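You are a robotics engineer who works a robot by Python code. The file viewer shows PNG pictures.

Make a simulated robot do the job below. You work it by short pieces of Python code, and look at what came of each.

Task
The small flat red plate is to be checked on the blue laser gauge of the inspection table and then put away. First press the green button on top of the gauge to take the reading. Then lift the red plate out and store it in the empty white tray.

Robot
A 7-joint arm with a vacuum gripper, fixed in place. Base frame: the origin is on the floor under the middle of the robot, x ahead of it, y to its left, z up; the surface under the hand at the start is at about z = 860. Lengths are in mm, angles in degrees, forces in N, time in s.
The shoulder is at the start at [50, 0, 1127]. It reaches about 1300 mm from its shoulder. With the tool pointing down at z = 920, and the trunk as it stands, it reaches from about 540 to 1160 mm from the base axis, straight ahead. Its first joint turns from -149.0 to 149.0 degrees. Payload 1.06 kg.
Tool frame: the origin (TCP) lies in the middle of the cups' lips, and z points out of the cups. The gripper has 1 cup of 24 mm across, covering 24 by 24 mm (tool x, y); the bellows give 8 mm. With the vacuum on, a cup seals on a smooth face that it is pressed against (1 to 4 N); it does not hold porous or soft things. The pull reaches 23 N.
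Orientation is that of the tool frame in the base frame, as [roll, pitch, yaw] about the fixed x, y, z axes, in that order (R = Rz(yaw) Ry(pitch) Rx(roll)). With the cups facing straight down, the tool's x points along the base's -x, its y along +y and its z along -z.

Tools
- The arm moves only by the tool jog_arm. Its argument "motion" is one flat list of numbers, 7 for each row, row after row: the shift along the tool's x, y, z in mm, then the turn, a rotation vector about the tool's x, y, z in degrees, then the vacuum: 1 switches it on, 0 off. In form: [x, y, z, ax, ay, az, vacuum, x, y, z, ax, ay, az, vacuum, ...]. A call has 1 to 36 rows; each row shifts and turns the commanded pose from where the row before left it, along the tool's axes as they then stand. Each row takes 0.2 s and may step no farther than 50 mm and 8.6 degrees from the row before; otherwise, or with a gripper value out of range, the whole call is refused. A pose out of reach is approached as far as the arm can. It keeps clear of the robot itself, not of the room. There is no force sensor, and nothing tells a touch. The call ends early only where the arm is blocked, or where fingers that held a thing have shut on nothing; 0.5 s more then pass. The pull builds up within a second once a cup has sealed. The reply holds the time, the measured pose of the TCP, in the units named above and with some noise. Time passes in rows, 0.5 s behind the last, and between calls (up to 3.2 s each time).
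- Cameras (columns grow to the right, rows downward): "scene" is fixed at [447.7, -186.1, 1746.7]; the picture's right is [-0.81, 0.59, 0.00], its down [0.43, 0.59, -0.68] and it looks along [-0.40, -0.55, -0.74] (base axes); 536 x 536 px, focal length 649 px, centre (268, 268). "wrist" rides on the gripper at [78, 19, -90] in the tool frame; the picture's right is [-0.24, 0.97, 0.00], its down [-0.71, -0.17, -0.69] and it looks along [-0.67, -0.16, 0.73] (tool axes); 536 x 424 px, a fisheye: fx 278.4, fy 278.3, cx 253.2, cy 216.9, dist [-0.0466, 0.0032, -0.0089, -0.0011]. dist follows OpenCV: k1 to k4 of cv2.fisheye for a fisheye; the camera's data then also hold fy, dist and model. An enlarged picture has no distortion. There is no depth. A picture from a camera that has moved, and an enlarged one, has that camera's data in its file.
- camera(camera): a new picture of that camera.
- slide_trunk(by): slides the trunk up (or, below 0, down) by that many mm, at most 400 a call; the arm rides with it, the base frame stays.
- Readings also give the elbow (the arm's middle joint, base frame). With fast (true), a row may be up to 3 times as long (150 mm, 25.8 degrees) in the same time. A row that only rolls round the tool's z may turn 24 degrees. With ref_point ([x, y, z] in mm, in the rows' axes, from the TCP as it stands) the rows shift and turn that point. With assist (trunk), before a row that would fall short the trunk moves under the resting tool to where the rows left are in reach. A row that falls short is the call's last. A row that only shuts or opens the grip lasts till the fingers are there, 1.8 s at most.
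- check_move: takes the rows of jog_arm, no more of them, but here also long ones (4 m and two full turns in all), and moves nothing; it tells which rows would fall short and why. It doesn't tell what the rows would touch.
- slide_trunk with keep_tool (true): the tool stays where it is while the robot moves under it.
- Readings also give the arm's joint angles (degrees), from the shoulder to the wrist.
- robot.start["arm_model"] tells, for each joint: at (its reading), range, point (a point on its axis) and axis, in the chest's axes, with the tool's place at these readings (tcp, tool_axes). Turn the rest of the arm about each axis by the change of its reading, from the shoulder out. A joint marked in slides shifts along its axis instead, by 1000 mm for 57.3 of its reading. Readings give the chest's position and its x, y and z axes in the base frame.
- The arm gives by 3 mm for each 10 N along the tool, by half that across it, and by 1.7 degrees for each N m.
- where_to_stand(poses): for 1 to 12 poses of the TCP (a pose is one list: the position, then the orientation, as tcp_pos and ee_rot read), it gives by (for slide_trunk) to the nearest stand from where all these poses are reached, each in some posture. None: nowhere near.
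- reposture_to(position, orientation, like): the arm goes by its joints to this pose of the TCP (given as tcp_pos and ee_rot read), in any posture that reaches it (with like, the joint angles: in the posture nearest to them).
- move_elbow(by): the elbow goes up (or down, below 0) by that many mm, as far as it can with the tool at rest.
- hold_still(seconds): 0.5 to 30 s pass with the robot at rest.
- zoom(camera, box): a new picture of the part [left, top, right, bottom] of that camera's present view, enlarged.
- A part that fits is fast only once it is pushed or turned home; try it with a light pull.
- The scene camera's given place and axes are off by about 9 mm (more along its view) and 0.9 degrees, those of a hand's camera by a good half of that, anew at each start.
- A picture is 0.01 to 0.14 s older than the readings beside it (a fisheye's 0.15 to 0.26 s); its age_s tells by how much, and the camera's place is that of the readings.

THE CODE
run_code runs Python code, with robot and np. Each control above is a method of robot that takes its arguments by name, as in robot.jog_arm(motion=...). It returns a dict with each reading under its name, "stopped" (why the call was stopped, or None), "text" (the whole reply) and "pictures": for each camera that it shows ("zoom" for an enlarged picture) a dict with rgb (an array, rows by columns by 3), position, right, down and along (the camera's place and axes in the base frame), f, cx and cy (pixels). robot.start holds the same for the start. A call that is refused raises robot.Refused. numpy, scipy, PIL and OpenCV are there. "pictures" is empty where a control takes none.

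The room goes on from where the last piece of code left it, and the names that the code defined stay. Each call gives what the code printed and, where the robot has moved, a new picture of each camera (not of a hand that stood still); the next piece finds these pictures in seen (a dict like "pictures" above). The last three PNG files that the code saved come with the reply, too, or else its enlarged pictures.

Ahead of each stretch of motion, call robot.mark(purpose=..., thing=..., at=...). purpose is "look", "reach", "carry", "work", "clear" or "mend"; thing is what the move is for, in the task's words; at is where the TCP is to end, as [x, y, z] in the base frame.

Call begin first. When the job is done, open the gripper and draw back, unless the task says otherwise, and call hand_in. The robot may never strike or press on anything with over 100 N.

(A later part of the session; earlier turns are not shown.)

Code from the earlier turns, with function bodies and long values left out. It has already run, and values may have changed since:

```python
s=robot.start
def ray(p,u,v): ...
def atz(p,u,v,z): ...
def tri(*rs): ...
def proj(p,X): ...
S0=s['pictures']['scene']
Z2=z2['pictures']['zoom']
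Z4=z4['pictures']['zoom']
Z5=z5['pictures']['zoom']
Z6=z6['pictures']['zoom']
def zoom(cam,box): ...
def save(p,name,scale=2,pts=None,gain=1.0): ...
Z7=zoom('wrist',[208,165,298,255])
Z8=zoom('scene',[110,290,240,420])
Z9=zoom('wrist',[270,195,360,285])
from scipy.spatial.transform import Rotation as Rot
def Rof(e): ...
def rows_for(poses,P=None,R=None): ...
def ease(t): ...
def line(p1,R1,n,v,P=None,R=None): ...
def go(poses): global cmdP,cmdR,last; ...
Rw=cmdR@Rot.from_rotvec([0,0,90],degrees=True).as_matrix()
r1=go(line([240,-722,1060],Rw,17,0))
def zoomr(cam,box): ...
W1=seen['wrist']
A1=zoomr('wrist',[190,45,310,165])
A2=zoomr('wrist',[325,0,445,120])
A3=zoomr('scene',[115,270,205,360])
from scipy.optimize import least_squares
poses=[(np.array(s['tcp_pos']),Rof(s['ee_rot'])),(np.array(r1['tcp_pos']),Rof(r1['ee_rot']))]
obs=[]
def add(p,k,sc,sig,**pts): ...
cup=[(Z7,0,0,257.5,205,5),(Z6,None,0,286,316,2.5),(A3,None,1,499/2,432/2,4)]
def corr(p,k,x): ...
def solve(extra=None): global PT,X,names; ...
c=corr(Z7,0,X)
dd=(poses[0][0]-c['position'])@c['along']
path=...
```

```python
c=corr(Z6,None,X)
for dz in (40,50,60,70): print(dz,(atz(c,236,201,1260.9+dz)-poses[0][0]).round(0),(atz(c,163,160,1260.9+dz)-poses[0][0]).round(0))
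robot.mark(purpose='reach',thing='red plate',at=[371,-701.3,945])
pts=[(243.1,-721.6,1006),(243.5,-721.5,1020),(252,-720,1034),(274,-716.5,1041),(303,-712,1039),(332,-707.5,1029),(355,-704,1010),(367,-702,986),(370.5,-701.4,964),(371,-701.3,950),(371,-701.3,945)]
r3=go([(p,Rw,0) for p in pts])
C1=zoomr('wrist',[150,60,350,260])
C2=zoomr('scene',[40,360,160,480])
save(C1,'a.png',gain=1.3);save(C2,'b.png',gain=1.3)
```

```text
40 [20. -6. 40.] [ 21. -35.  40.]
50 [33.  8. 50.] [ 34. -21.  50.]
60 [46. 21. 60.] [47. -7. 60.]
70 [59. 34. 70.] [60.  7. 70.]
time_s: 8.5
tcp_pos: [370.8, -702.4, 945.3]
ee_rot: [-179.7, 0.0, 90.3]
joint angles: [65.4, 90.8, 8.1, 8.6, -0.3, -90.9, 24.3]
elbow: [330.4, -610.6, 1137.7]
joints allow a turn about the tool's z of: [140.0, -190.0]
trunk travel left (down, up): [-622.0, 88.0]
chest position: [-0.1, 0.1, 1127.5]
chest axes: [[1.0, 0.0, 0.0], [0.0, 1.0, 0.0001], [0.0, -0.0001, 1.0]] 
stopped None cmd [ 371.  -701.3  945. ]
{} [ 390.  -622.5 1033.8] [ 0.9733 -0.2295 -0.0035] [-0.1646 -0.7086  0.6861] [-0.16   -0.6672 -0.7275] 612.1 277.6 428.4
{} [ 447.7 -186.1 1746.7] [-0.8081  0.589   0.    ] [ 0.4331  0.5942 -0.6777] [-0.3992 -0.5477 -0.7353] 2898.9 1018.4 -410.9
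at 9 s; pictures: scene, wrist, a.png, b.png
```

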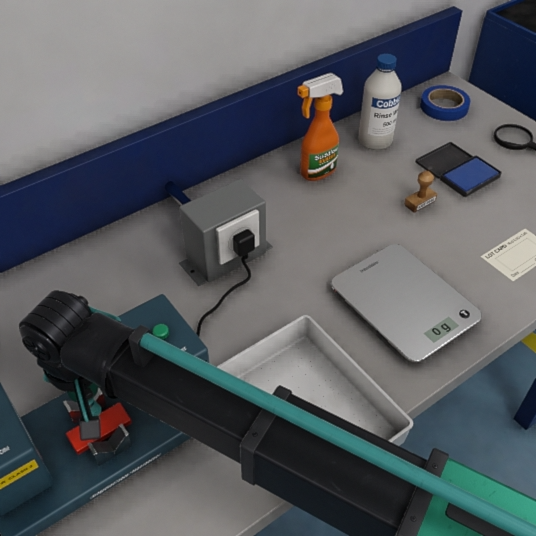

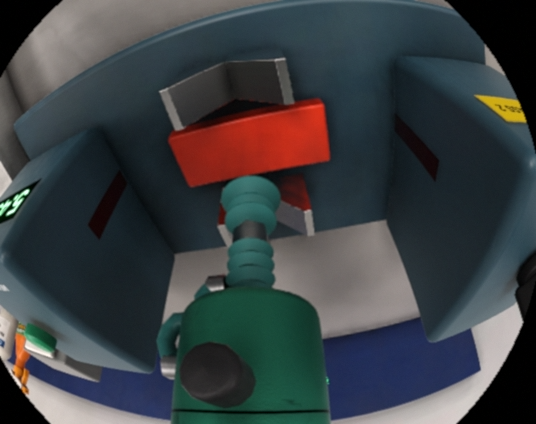

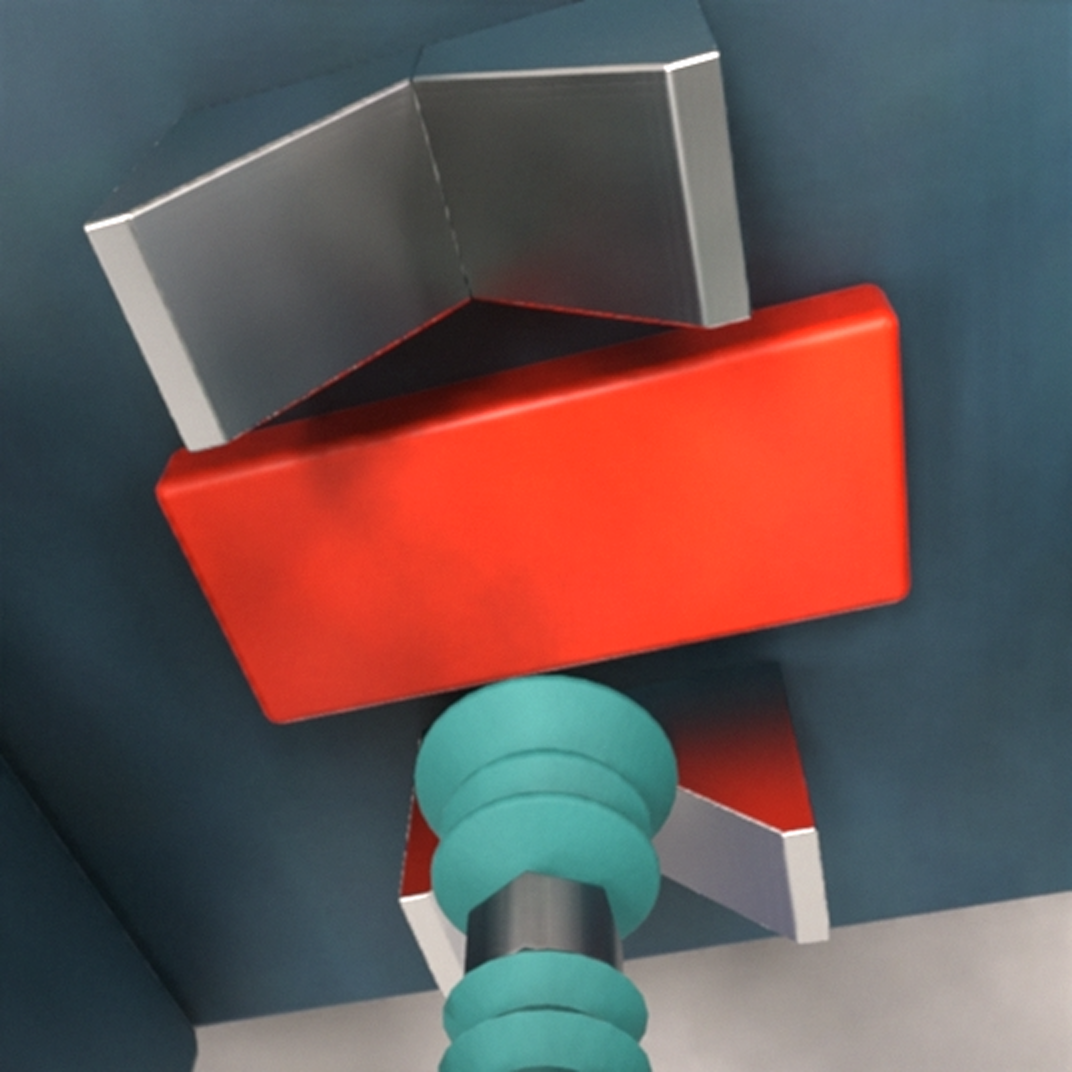

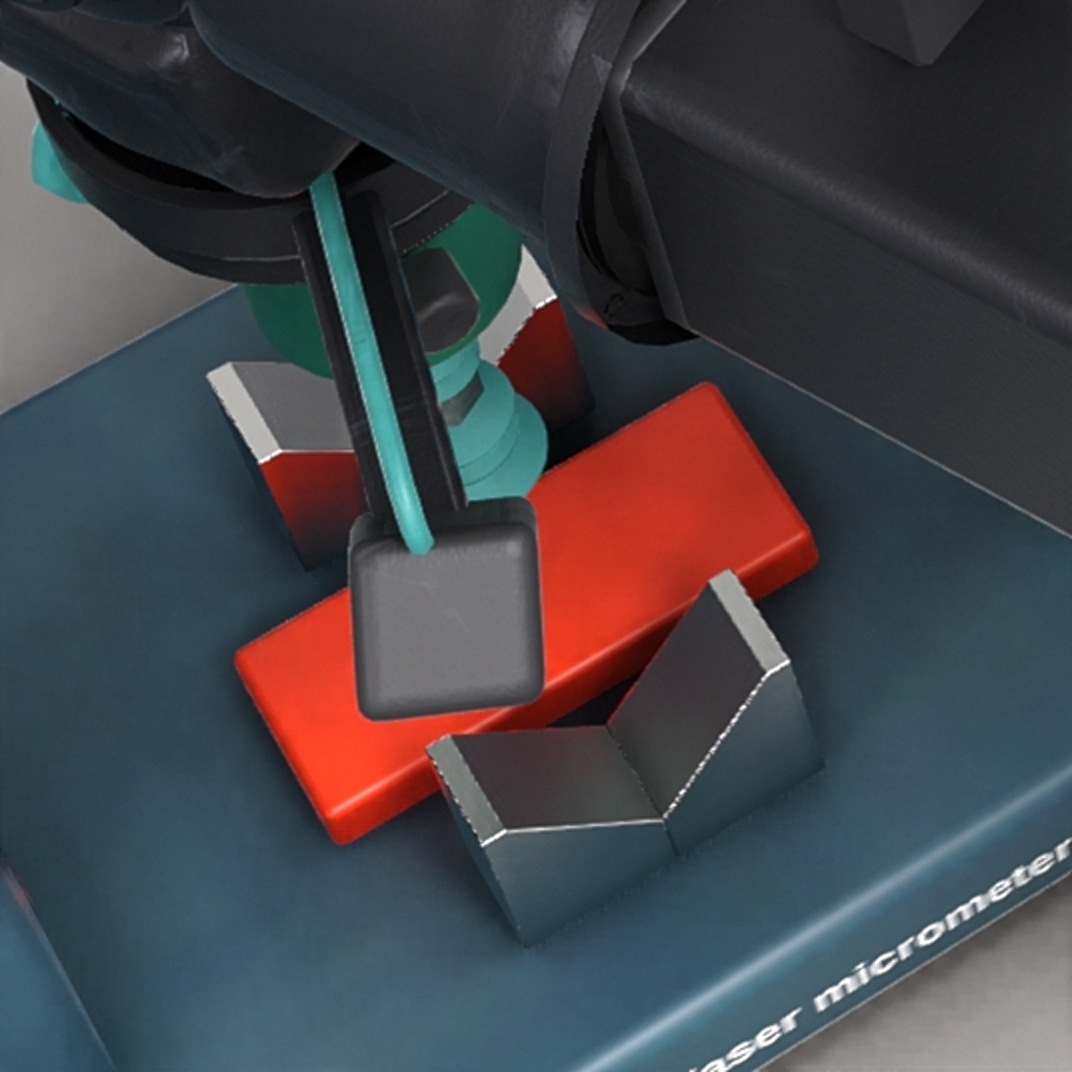

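```python
poses.append((np.array([370.9,-701.3,945.2]),Rof(r3['ee_rot'])))
add(C1,2,2,1.5,npp=(718,52),npm=(750,318),nmp=(85,228),nmm=(189,451),fpp=(816,829),fpm=(829,939),fmp=(401,900))
add(C1,2,2,3,Ppp=(898,317),Ppm=(910,598),Pmp=(157,493),Pmm=(273,725))
# bottom of V blocks (gauge base) and tray floor specks
add(C1,2,2,3,vb=(188,110)); add(C2,None,2,2,vb=(824,766))
add(C1,2,2,3,vc=(778,660)); add(C2,None,2,3,vc=(306,570))
solve()
save(Z4,'a.png');save(Z5,'b.png',gain=0.9)
```

```text
cost 48.17770902723918 93 max 1.8804027970211905
[ 5.4   0.08  6.34 -0.4  -0.25  0.03  1.51  4.59  3.29 -0.28 -0.15 -0.1
 -0.01 -0.11  0.1  -0.01  0.    0.08  0.02  0.57 -0.17 -0.    0.   -0.06
  0.02 -0.47  0.09 -0.01 -0.   -0.02]
Eb [ 227.1 -678.3  998.7] [0.5 0.9 1.1]
Et [ 227.  -682.9  998.6] [0.5 0.9 1.1]
Mb [ 259.5 -678.4  998.6] [0.5 0.9 1.1]
Mt [ 259.3 -682.9  998.7] [0.5 0.9 1.1]
Pmm [ 328.9 -718.4  902.8] [0.8 1.2 1.6]
Pmp [ 328.8 -682.8  902.9] [0.8 1.1 1.6]
Ppm [ 413.7 -717.8  902.8] [0.8 1.3 1.6]
Ppp [ 413.1 -682.5  902.9] [0.8 1.2 1.6]
T1 [  10.  -679.9  908.4] [1.4 1.4 1.6]
T2 [ 183.7 -679.   908.3] [1.6 1.7 1.7]
T3 [   8.9 -438.6  908.5] [1.5 1.6 1.6]
T4 [ 182.6 -438.3  908.9] [1.5 1.5 1.7]
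btn [ 243.1 -720.8 1010.8] [0.5 0.9 1.1]
fmm [ 345.7 -750.6  927.4] [0.7 1.3 1.4]
fmp [ 345.5 -730.9  927.4] [0.6 1.2 1.4]
fpm [ 397.  -750.9  926.8] [0.6 1.1 1.4]
fpp [ 397.1 -730.6  927.4] [0.6 1.1 1.4]
nmm [ 345.2 -670.2  927.5] [0.6 1.1 1.4]
nmp [ 345.1 -650.6  927.5] [0.6 1.  1.4]
npm [ 396.8 -670.1  927.5] [0.6 1.1 1.4]
npp [ 396.8 -650.3  927.7] [0.6 1.1 1.4]
vb [ 346.  -649.9  894.2] [0.8 1.2 2.4]
vc [ 397.2 -735.2  886.3] [ 0.9  7.9 11.5]
w1 [ 456.8 -706.2  948. ] [1.7 1.2 2. ]
w2 [ 456.2 -694.5  948.3] [1.7 1.2 2. ]
plate [ 371.10922615 -700.37530064  902.85450159]
at 9 s; pictures: a.png, b.png
```

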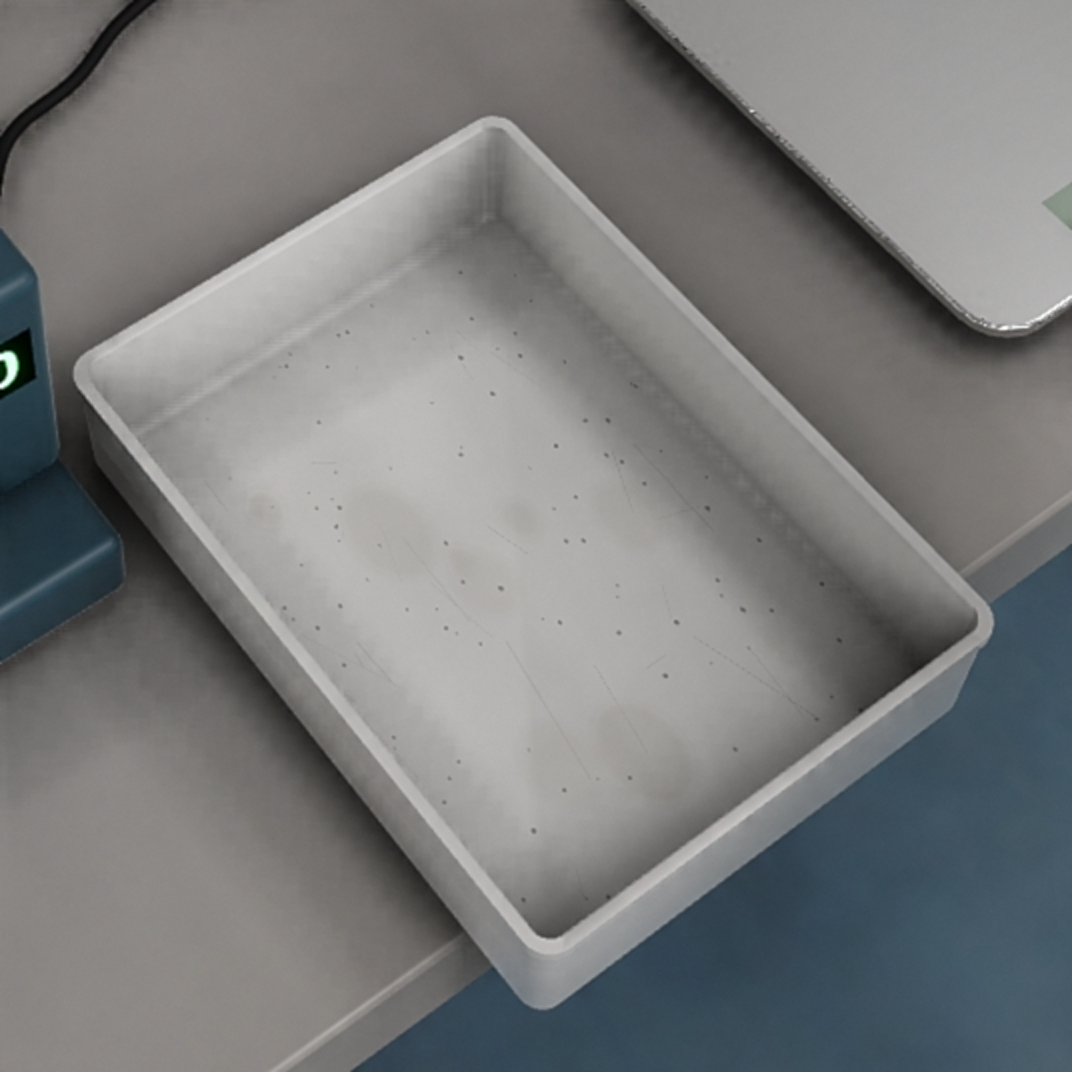

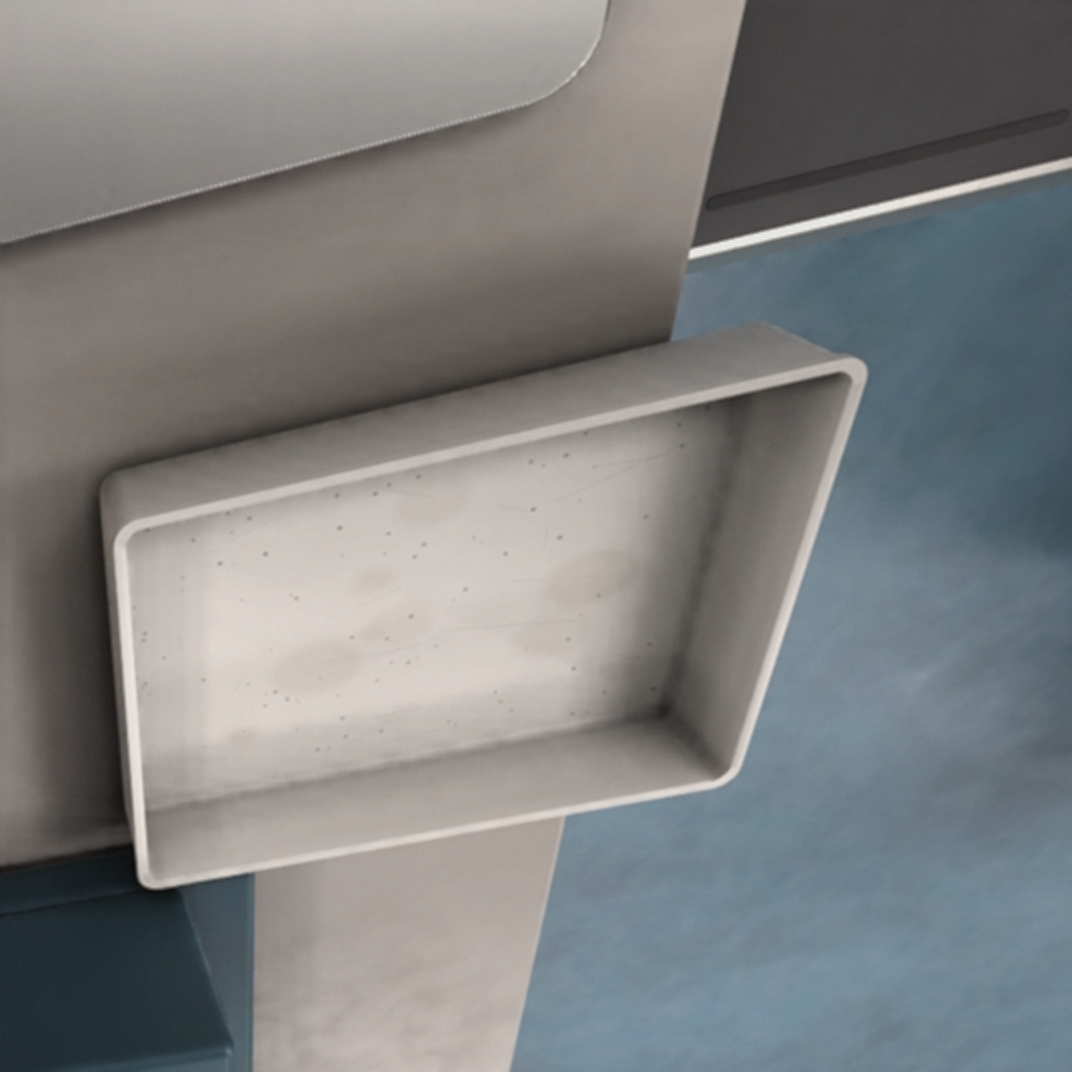

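```python
c4=corr(Z4,None,X);c5=corr(Z5,0,X)
for a,b in (((492,394),(265,554)),((556,446),(340,527)),((501,588),(411,616)),((560,622),(465,589)),((665,676),(559,537)),((676,622),(533,509)),((461,454),(296,598))):
    print(tri(ray(c4,a[0]/2,a[1]/2),ray(c5,b[0]/2,b[1]/2)))
print('table edge',atz(c4,150,527,860),atz(c5,280,415,860))
cc=corr(C1,2,X)
for t in (8,9,10,11,12): print(t,proj(cc,PT['Ppp']-[0,0,t])*2,proj(cc,PT['Pmp']-[0,0,t])*2)
robot.mark(purpose='reach',thing='red plate',at=[371.1,-700.6,898])
r4=go([((371,-701,938),Rw,0),((371.1,-700.7,925),Rw,0),((371.1,-700.6,913),Rw,0),((371.1,-700.6,905),Rw,0),((371.1,-700.6,900.5),Rw,1),((371.1,-700.6,898),Rw,1)])
D1=zoomr('wrist',[130,100,370,300])
```

```text
(array([  59.7, -616.2,  859.8]), [0.5, 0.5])
(array([  54.8, -587.1,  859.7]), [0.3, 0.3])
(array([ 103.3, -555.7,  859.9]), [0.3, 0.3])
(array([  95.5, -534.9,  859.7]), [0.4, 0.4])
(array([  80.3, -500.5,  859.3]), [0.4, 0.4])
(array([  65. , -512.8,  859.6]), [0.3, 0.3])
(array([  82.9, -603.4,  860.1]), [0.4, 0.4])
table edge [ 245.18791045 -470.19587614  860.        ] [ 241.64074972 -475.17881495  860.        ]
8 [881.06021445 286.50402644] [169.69598827 456.25252775]
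9 [879.36125366 283.28979628] [171.63342509 452.51180784]
10 [877.68052748 280.11006381] [173.55201863 448.80746974]
11 [876.01774391 276.9642766 ] [175.45204244 445.13898526]
12 [874.37261715 273.85189397] [177.33376484 441.50583636]
time_s: 9.9
tcp_pos: [370.8, -701.6, 901.4]
ee_rot: [-179.7, 0.3, 89.8]
joint angles: [65.3, 87.5, 8.1, 8.6, -0.3, -87.5, 25.0]
elbow: [329.3, -605.8, 1098.0]
joints allow a turn about the tool's z of: [140.0, -190.0]
trunk travel left (down, up): [-622.0, 88.0]
chest position: [0.1, 0.7, 1127.0]
chest axes: [[1.0, 0.0, 0.0003], [0.0, 1.0, -0.0005], [-0.0003, 0.0005, 1.0]] 
stopped None cmd [ 371.1 -700.6  898. ]
{} [ 391.1 -623.1  990.2] [ 0.9709 -0.2395 -0.0035] [-0.1714 -0.7053  0.6879] [-0.1672 -0.6673 -0.7258] 532.4 276.2 309.6
at 10 s; pictures: scene, wrist, 027_zoom.png
```

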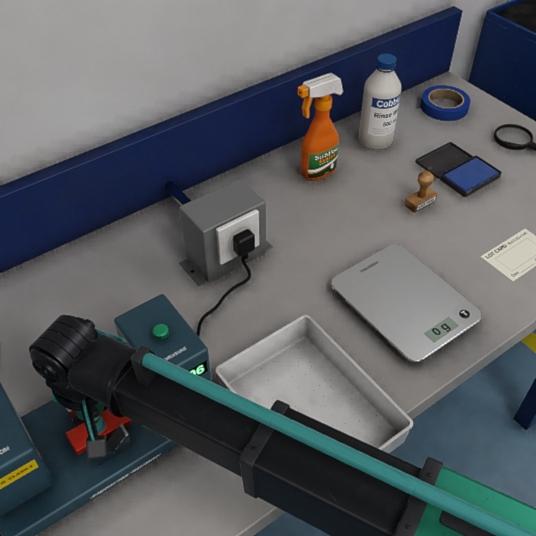

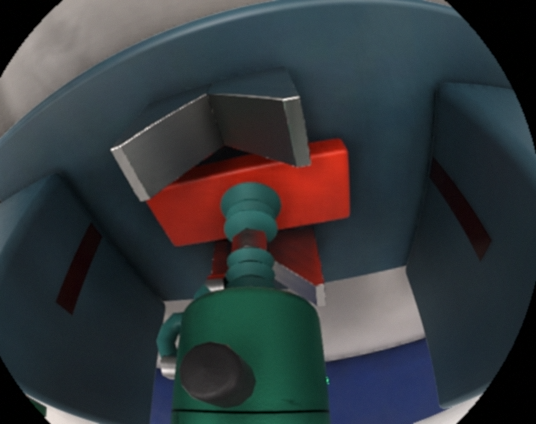

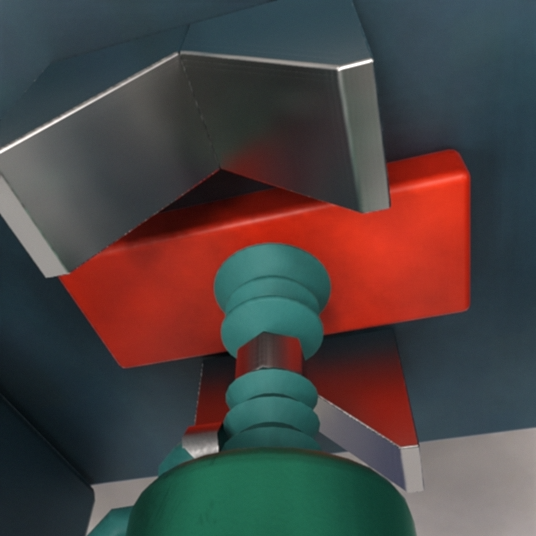

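```python
robot.mark(purpose='carry',thing='red plate',at=[371.1,-700.6,965])
r5=go([((371.1,-700.6,z),Rw,1) for z in (901,907,919,936,952,962,965)])
D2=zoomr('wrist',[130,100,370,300])
```

```text
time_s: 11.6
tcp_pos: [371.3, -700.3, 966.0]
ee_rot: [-179.8, 0.0, 89.8]
joint angles: [65.3, 92.4, 8.1, 8.6, -0.3, -92.5, 24.9]
elbow: [329.6, -608.8, 1154.7]
joints allow a turn about the tool's z of: [140.0, -190.0]
trunk travel left (down, up): [-622.0, 88.0]
chest position: [0.5, 0.2, 1126.8]
chest axes: [[1.0, 0.0, 0.0], [0.0, 1.0, 0.0], [0.0, 0.0, 1.0]] 
stopped None cmd [ 371.1 -700.6  965. ]
{} [ 391.  -622.5 1055.2] [ 0.9707 -0.2401 -0.006 ] [-0.1707 -0.7075  0.6857] [-0.1689 -0.6646 -0.7278] 532.4 276.2 309.6
at 12 s; pictures: scene, wrist, 030_zoom.png
```

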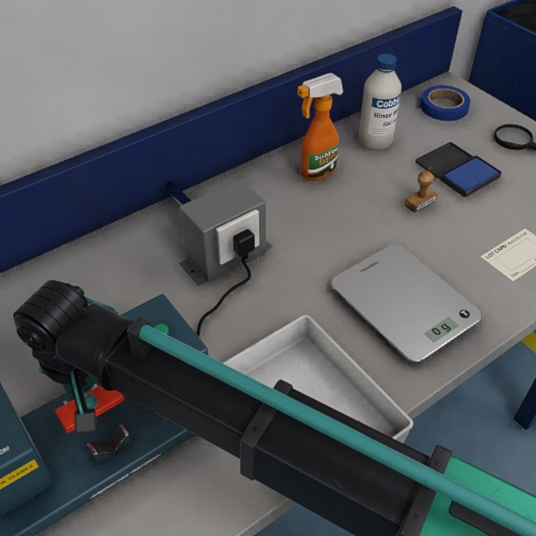

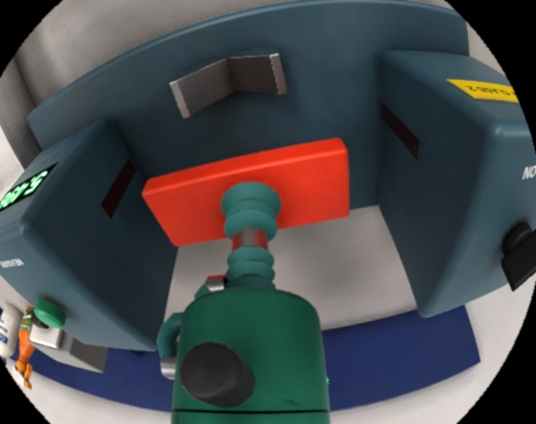

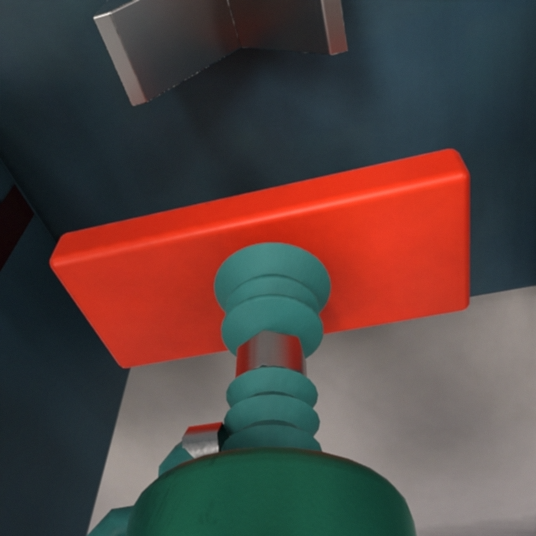

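```python
from math import comb
ctrl=np.array([[371.1,-700.6,965],[371,-685,1065],[270,-600,1070],[96,-580,1050],[96,-580,890]],float)
tt=np.linspace(0,1,400)
cur=sum(comb(4,i)*((1-tt)**(4-i)*tt**i)[:,None]*ctrl[i] for i in range(5))
def gap(lo,hi,blo,bhi):
    d=np.maximum(0,np.maximum(np.array(blo)-(cur+hi),(cur+lo)-np.array(bhi))); return np.linalg.norm(d,axis=1).min()
g1=gap([-43,-18,-8],[43,18,5],[198,-792,860],[288,-655,1002]); g2=gap([-43,-18,-8],[43,18,5],[180,-682,860],[188,-436,912])
L=np.r_[0,np.cumsum(np.linalg.norm(np.diff(cur,axis=0),axis=1))]
print(g1,g2,L[-1],cur[:,2].max())
st=np.array([6,16,26,34,39,41,41,41,41,39,35,30,24,17],float); ss=np.cumsum(st)/st.sum()*L[-1]
pts=[[np.interp(x,L,cur[:,j]) for j in range(3)] for x in ss]+[[96,-580,z] for z in (879,872.5,869,867.5)]
path=[(p,Rw,1) for p in pts]
chk=robot.check_move(motion=rows_for(path)[0])['text'];print(chk)
if g1>25 and g2>25 and 'every row' in chk:
    robot.mark(purpose='carry',thing='red plate',at=[96,-580,867.5])
    r6=go(path)
    D3=zoomr('wrist',[130,100,370,300])
    D4=zoomr('scene',[200,290,430,520])
```

```text
21.804765427409997 37.751423884352995 434.5630150668633 1047.5675485441882
every row is in reach
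at 12 s; pictures: scene, wrist
```

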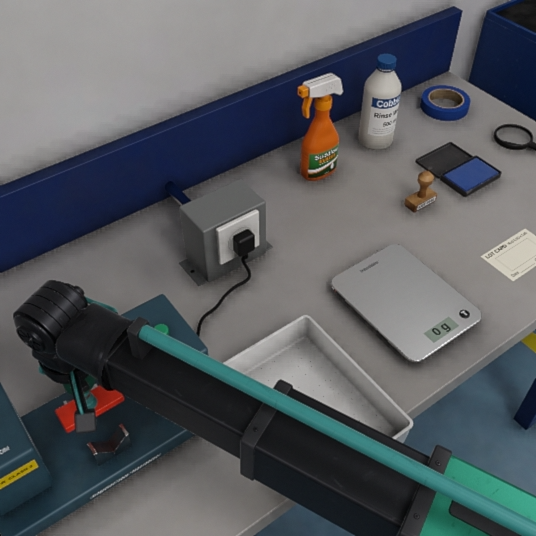

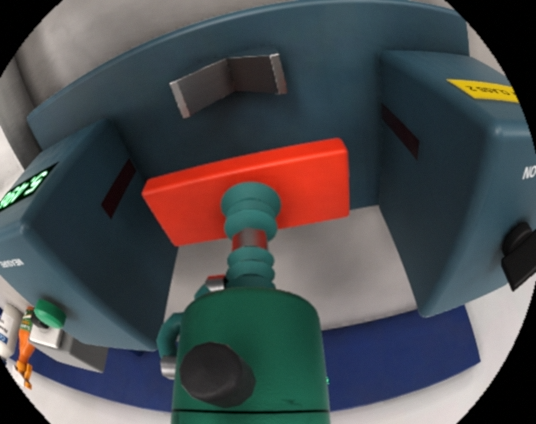

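```python
ctrl=np.array([[371.1,-700.6,965],[374,-672,1075],[300,-585,1070],[96,-580,1050],[96,-580,890]],float)
cur=sum(comb(4,i)*((1-tt)**(4-i)*tt**i)[:,None]*ctrl[i] for i in range(5))
g1=gap([-43,-18,-8],[43,18,5],[198,-792,860],[288,-655,1002]); g2=gap([-43,-18,-8],[43,18,5],[180,-682,860],[188,-436,912])
g3=gap([-40,-70,50],[40,100,200],[198,-792,860],[288,-655,1014])
L=np.r_[0,np.cumsum(np.linalg.norm(np.diff(cur,axis=0),axis=1))]
print(g1,g2,g3,L[-1],cur[:,2].max())
ss=np.cumsum(st)/st.sum()*L[-1]
pts=[[np.interp(x,L,cur[:,j]) for j in range(3)] for x in ss]+[[96,-580,z] for z in (879,872.5,869,867.5)]
path=[(p,Rw,1) for p in pts]
chk=robot.check_move(motion=rows_for(path)[0])['text'];print(chk)
if min(g1,g2,g3)>25 and 'every row' in chk:
    robot.mark(purpose='carry',thing='red plate',at=[96,-580,867.5])
    r6=go(path)
    D3=zoomr('wrist',[130,100,370,300])
    D4=zoomr('scene',[200,290,430,520])
```

```text
29.132696573846435 37.06891371390831 33.36300770781504 442.78591456399545 1050.7350428365376
every row is in reach
time_s: 15.4
tcp_pos: [95.4, -579.4, 872.9]
ee_rot: [-179.9, 0.1, 89.8]
joint angles: [85.5, 83.9, 2.8, 3.2, -0.1, -83.8, 4.7]
elbow: [86.4, -480.0, 1077.1]
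joints allow a turn about the tool's z of: [160.0, -170.0]
trunk travel left (down, up): [-622.0, 88.0]
chest position: [0.4, 0.6, 1127.1]
chest axes: [[1.0, 0.0, 0.0001], [0.0, 1.0, -0.0004], [-0.0001, 0.0004, 1.0]] 
stopped None cmd [  96.  -580.   867.5]
{} [ 116.3 -501.6  960.9] [ 9.712e-01 -2.386e-01 -3.000e-04] [-0.1733 -0.7058  0.6868] [-0.164  -0.6669 -0.7269] 532.4 276.2 309.6
{} [ 447.7 -186.1 1746.7] [-0.8081  0.589   0.    ] [ 0.4331  0.5942 -0.6777] [-0.3992 -0.5477 -0.7353] 1512.5 158.5 -51.3
at 15 s; pictures: scene, wrist, 036_zoom.png, 037_zoom.png
```

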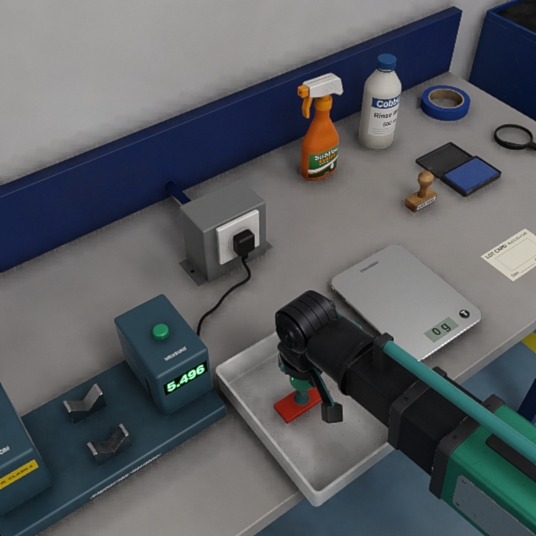

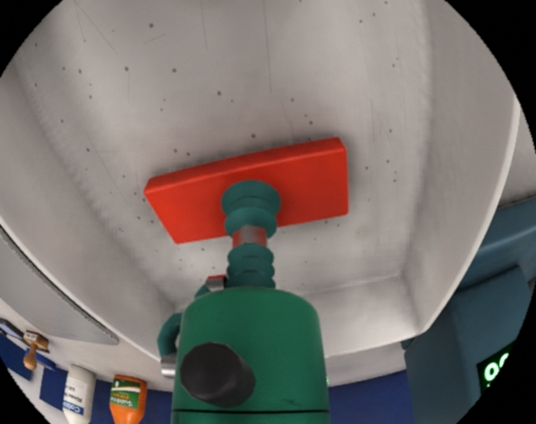

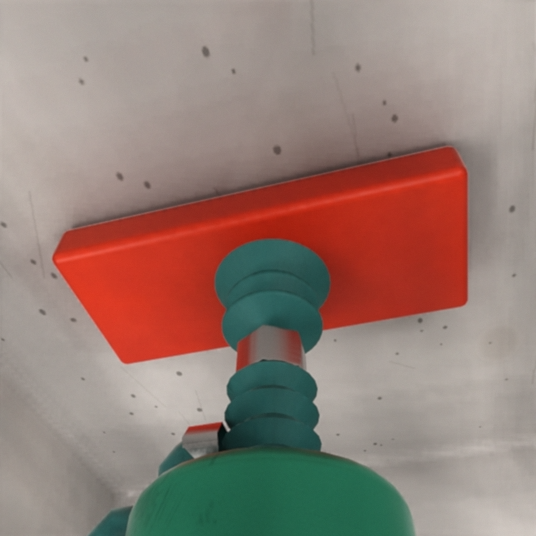

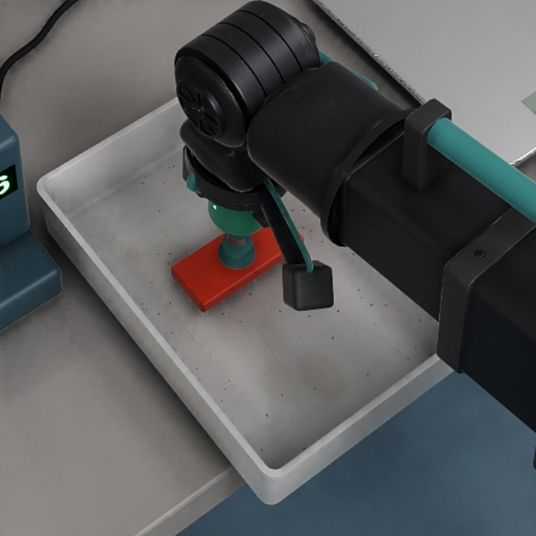

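```python
cd=corr(D3,-1,X)
fl=[(103.3,-555.7,859.9),(95.5,-534.9,859.7)]
for f in fl: print(proj(cd,f))
for a,b in (((501,588),(277,149.5)),((560,622),(206,51.5)),((584,540),(120,176.5)),((566,541),(147.5,184.5)),((446,628),(394.5,118.5)),((480,644),(358,67.5)),((340,606),(512,209))):
    print(tri(ray(c4,a[0]/2,a[1]/2),ray(cd,*b)), atz(c4,a[0]/2,a[1]/2,859.8).round(1), atz(cd,*b,859.8).round(1))
# PnP on floor specks
P3=np.array([atz(c4,a[0]/2,a[1]/2,859.8) for a in ((501,588),(560,622),(584,540),(566,541),(446,628),(480,644),(340,606),(556,446),(461,454))])
uv=np.array([(277,149.5),(206,51.5),(120,176.5),(147.5,184.5),(394.5,118.5),(358,67.5),(512,209),(42,312),(179,373)])
print([proj(cd,p).round(0) for p in P3])
def f(x):
    q=dict(cd);q['position']=cd['position']+x
    return np.concatenate([proj(q,p)-u for p,u in zip(P3,uv)])
so=least_squares(f,np.zeros(3),loss='soft_l1');print(so.x,so.fun.round(1))
q=dict(cd);q['position']=cd['position']+so.x
for z in (868,870,872,874,876):
    a,b,c_,d=[atz(q,u,v,z) for u,v in ((52,259),(468,169),(468,304),(124,365))]
    print(z,np.linalg.norm(a-b).round(1),np.linalg.norm(c_-d).round(1),np.linalg.norm(b-c_).round(1))
cc=corr(C1,2,X)
a,b,c_,d=[atz(cc,u/2,v/2,902.9) for u,v in ((157,493),(898,317),(910,598),(273,725))]
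print('ref',np.linalg.norm(a-b).round(1),np.linalg.norm(c_-d).round(1),np.linalg.norm(b-c_).round(1))
D5=zoomr('scene',[255,360,345,450])
for i in range(3): print(robot.camera(camera='wrist')['pictures']['wrist']['position'])
save(D5,'a.png',gain=1.3)
```

```text
[271.96534229 142.03868232]
[201.60919396  45.49283326]
(array([ 104.8, -554.1,  865.2]), [0.8, 0.8]) [ 103.1 -555.5  859.8] [ 103.9 -557.6  859.8]
(array([  95.5, -535.4,  859.5]), [0.8, 0.8]) [  95.3 -534.6  859.8] [  96.  -536.   859.8]
(array([  83.3, -540.8,  890.5]), [0.6, 0.6]) [  69.9 -553.3  859.8] [  69.8 -555.6  859.8]
(array([  85.7, -545.5,  886. ]), [0.2, 0.2]) [  75.  -556.5  859.8] [  74.8 -558.8  859.8]
(array([ 127.6, -553.9,  863.7]), [0.9, 0.9]) [ 126.4 -554.6  859.8] [ 127.9 -556.7  859.8]
(array([ 122. , -543.4,  862.7]), [0.9, 0.9]) [ 121.  -543.6  859.8] [ 122.3 -545.4  859.8]
(array([ 150.3, -580.1,  863.8]), [0.7, 0.7]) [ 149.4 -581.1  859.8] [ 151.6 -583.9  859.8]
[array([271., 141.]), array([200.,  44.]), array([116., 167.]), array([144., 175.]), array([386., 110.]), array([350.,  60.]), array([503., 200.]), array([119., 294.]), array([241., 320.])]
[-1.12508746  0.48500801 -3.48963981] [ -0.5   0.7  -1.3   0.5  -2.1  -0.4  -0.6  -0.2   0.    0.3   0.6   0.2
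   0.8   0.9  78.5  -8.   65.5 -43.2]
868 86.7 86.8 35.5
870 84.8 84.9 34.7
872 82.9 83.0 33.9
874 81.0 81.1 33.2
876 79.0 79.1 32.4
ref 84.5 84.3 34.6
{} [ 447.7 -186.1 1746.7] [-0.8081  0.589   0.    ] [ 0.4331  0.5942 -0.6777] [-0.3992 -0.5477 -0.7353] 3865.2 77.4 -547.9
[ 116.3 -501.6  960.9]
[ 116.3 -501.6  960.9]
[ 116.3 -501.6  960.9]
at 15 s; pictures: a.png
```

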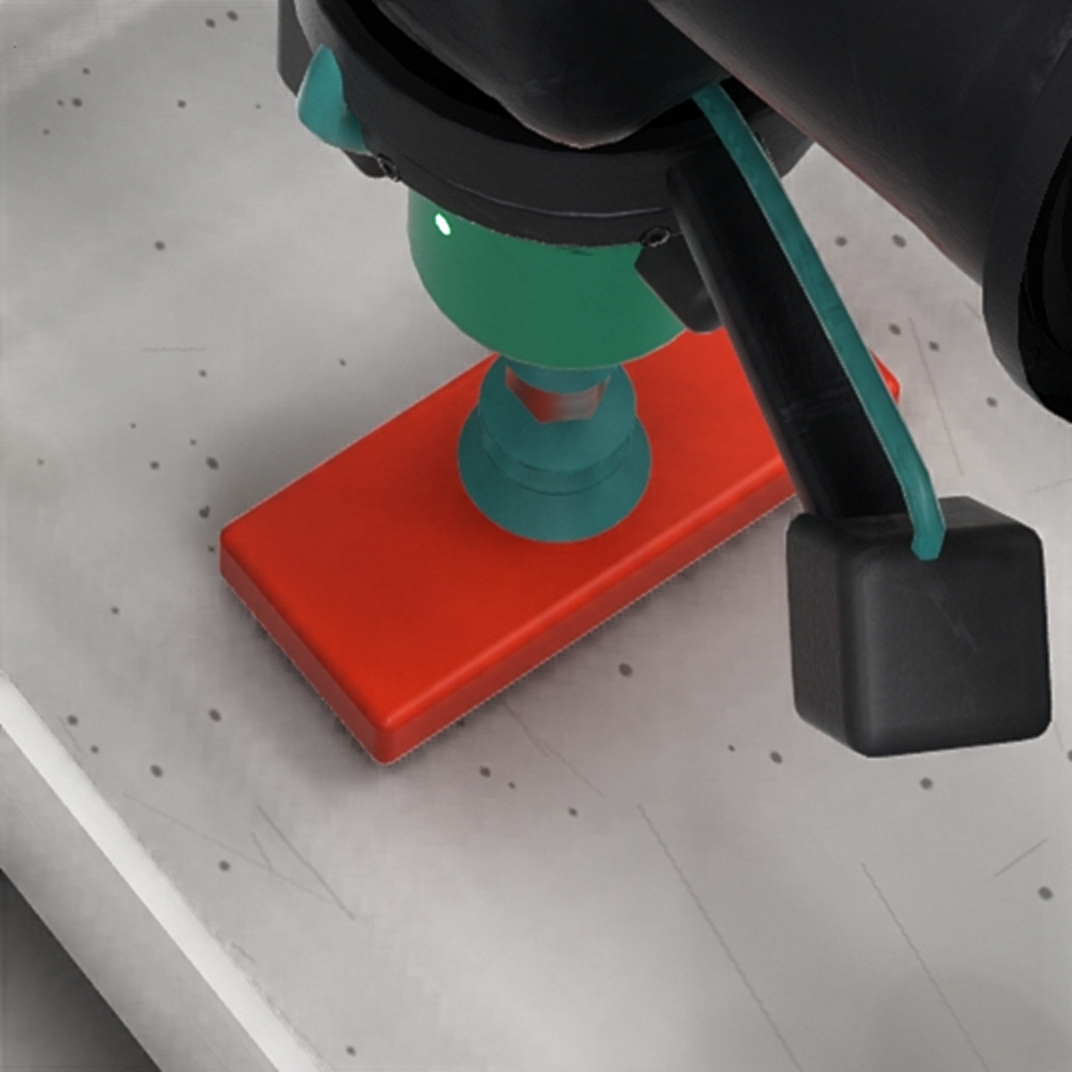

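```python
robot.mark(purpose='clear',thing='red plate',at=[96,-580,1040])
r7=go([((96,-580,z),Rw,0) for z in (867.5,867.5,868.5,872,880,897,925,960,995,1022,1036,1040)])
E1=zoomr('scene',[200,290,430,520])
E2=zoomr('scene',[0,280,256,536])
E3=zoomr('wrist',[150,20,350,190])
a=np.array(S0['rgb']).astype(float);b=np.array(seen['scene']['rgb']).astype(float)
```

```text
time_s: 19.0
tcp_pos: [96.8, -580.6, 1040.2]
ee_rot: [-179.9, 0.2, 89.8]
joint angles: [85.5, 100.5, 3.0, 3.4, -0.1, -100.3, 4.7]
elbow: [87.9, -483.0, 1214.0]
joints allow a turn about the tool's z of: [160.0, -170.0]
trunk travel left (down, up): [-622.0, 88.0]
chest position: [0.4, 0.2, 1126.8]
chest axes: [[1.0, 0.0, 0.0001], [0.0, 1.0, 0.0], [-0.0001, 0.0, 1.0]] 
stopped None cmd [  96. -580. 1040.]
{} [ 447.7 -186.1 1746.7] [-0.8081  0.589   0.    ] [ 0.4331  0.5942 -0.6777] [-0.3992 -0.5477 -0.7353] 1512.5 158.5 -51.3
{} [ 447.7 -186.1 1746.7] [-0.8081  0.589   0.    ] [ 0.4331  0.5942 -0.6777] [-0.3992 -0.5477 -0.7353] 1358.9 561.1 -25.1
{} [ 116.  -503.4 1130. ] [ 9.717e-01 -2.366e-01 -7.000e-04] [-0.1716 -0.7068  0.6863] [-0.1629 -0.6667 -0.7273] 551.8 277.8 559.6
at 19 s; pictures: scene, wrist, 044_zoom.png, 045_zoom.png, 046_zoom.png
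```

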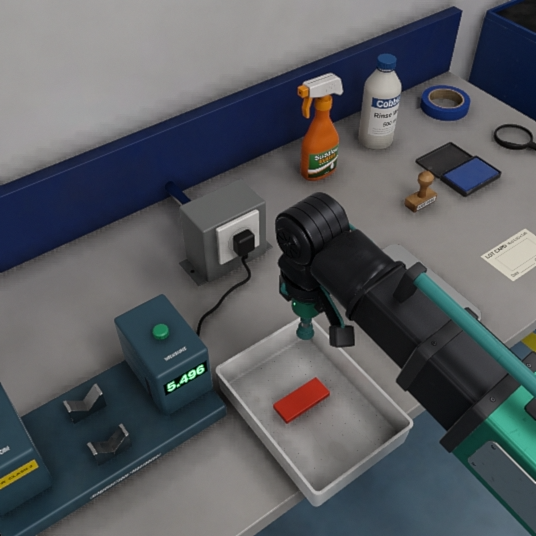

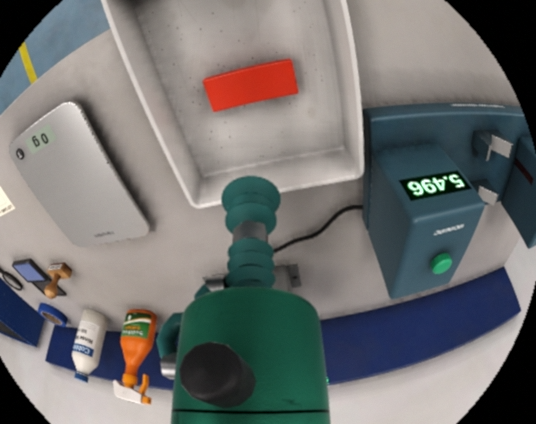

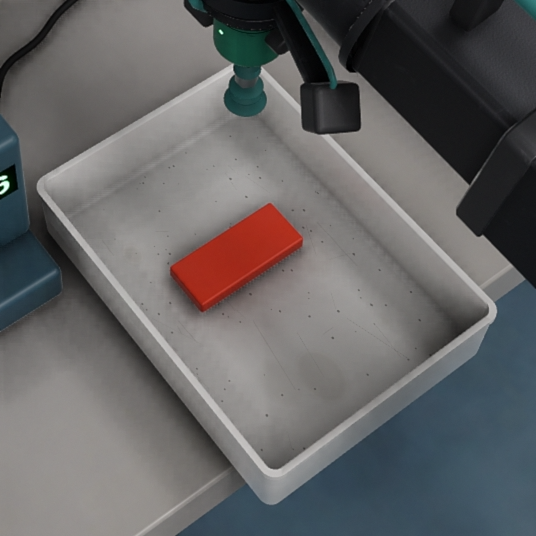

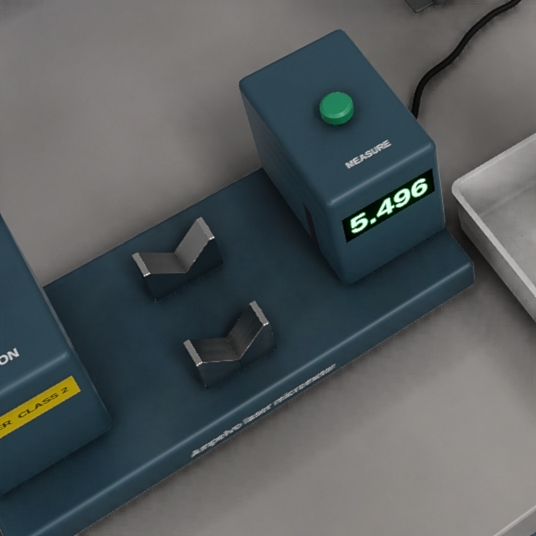

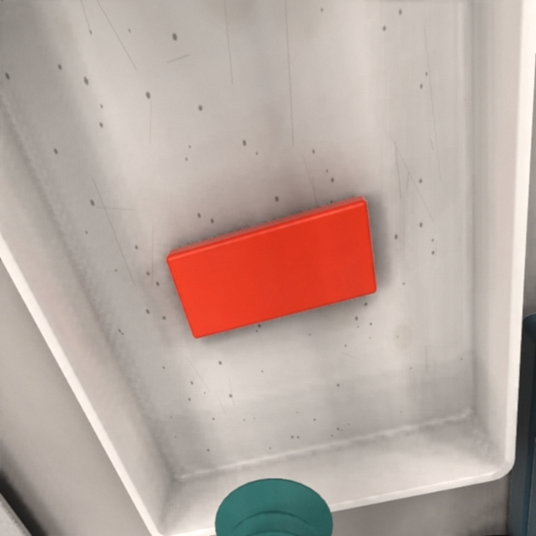

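Request:
hand_in()

```text
Handed in.
```

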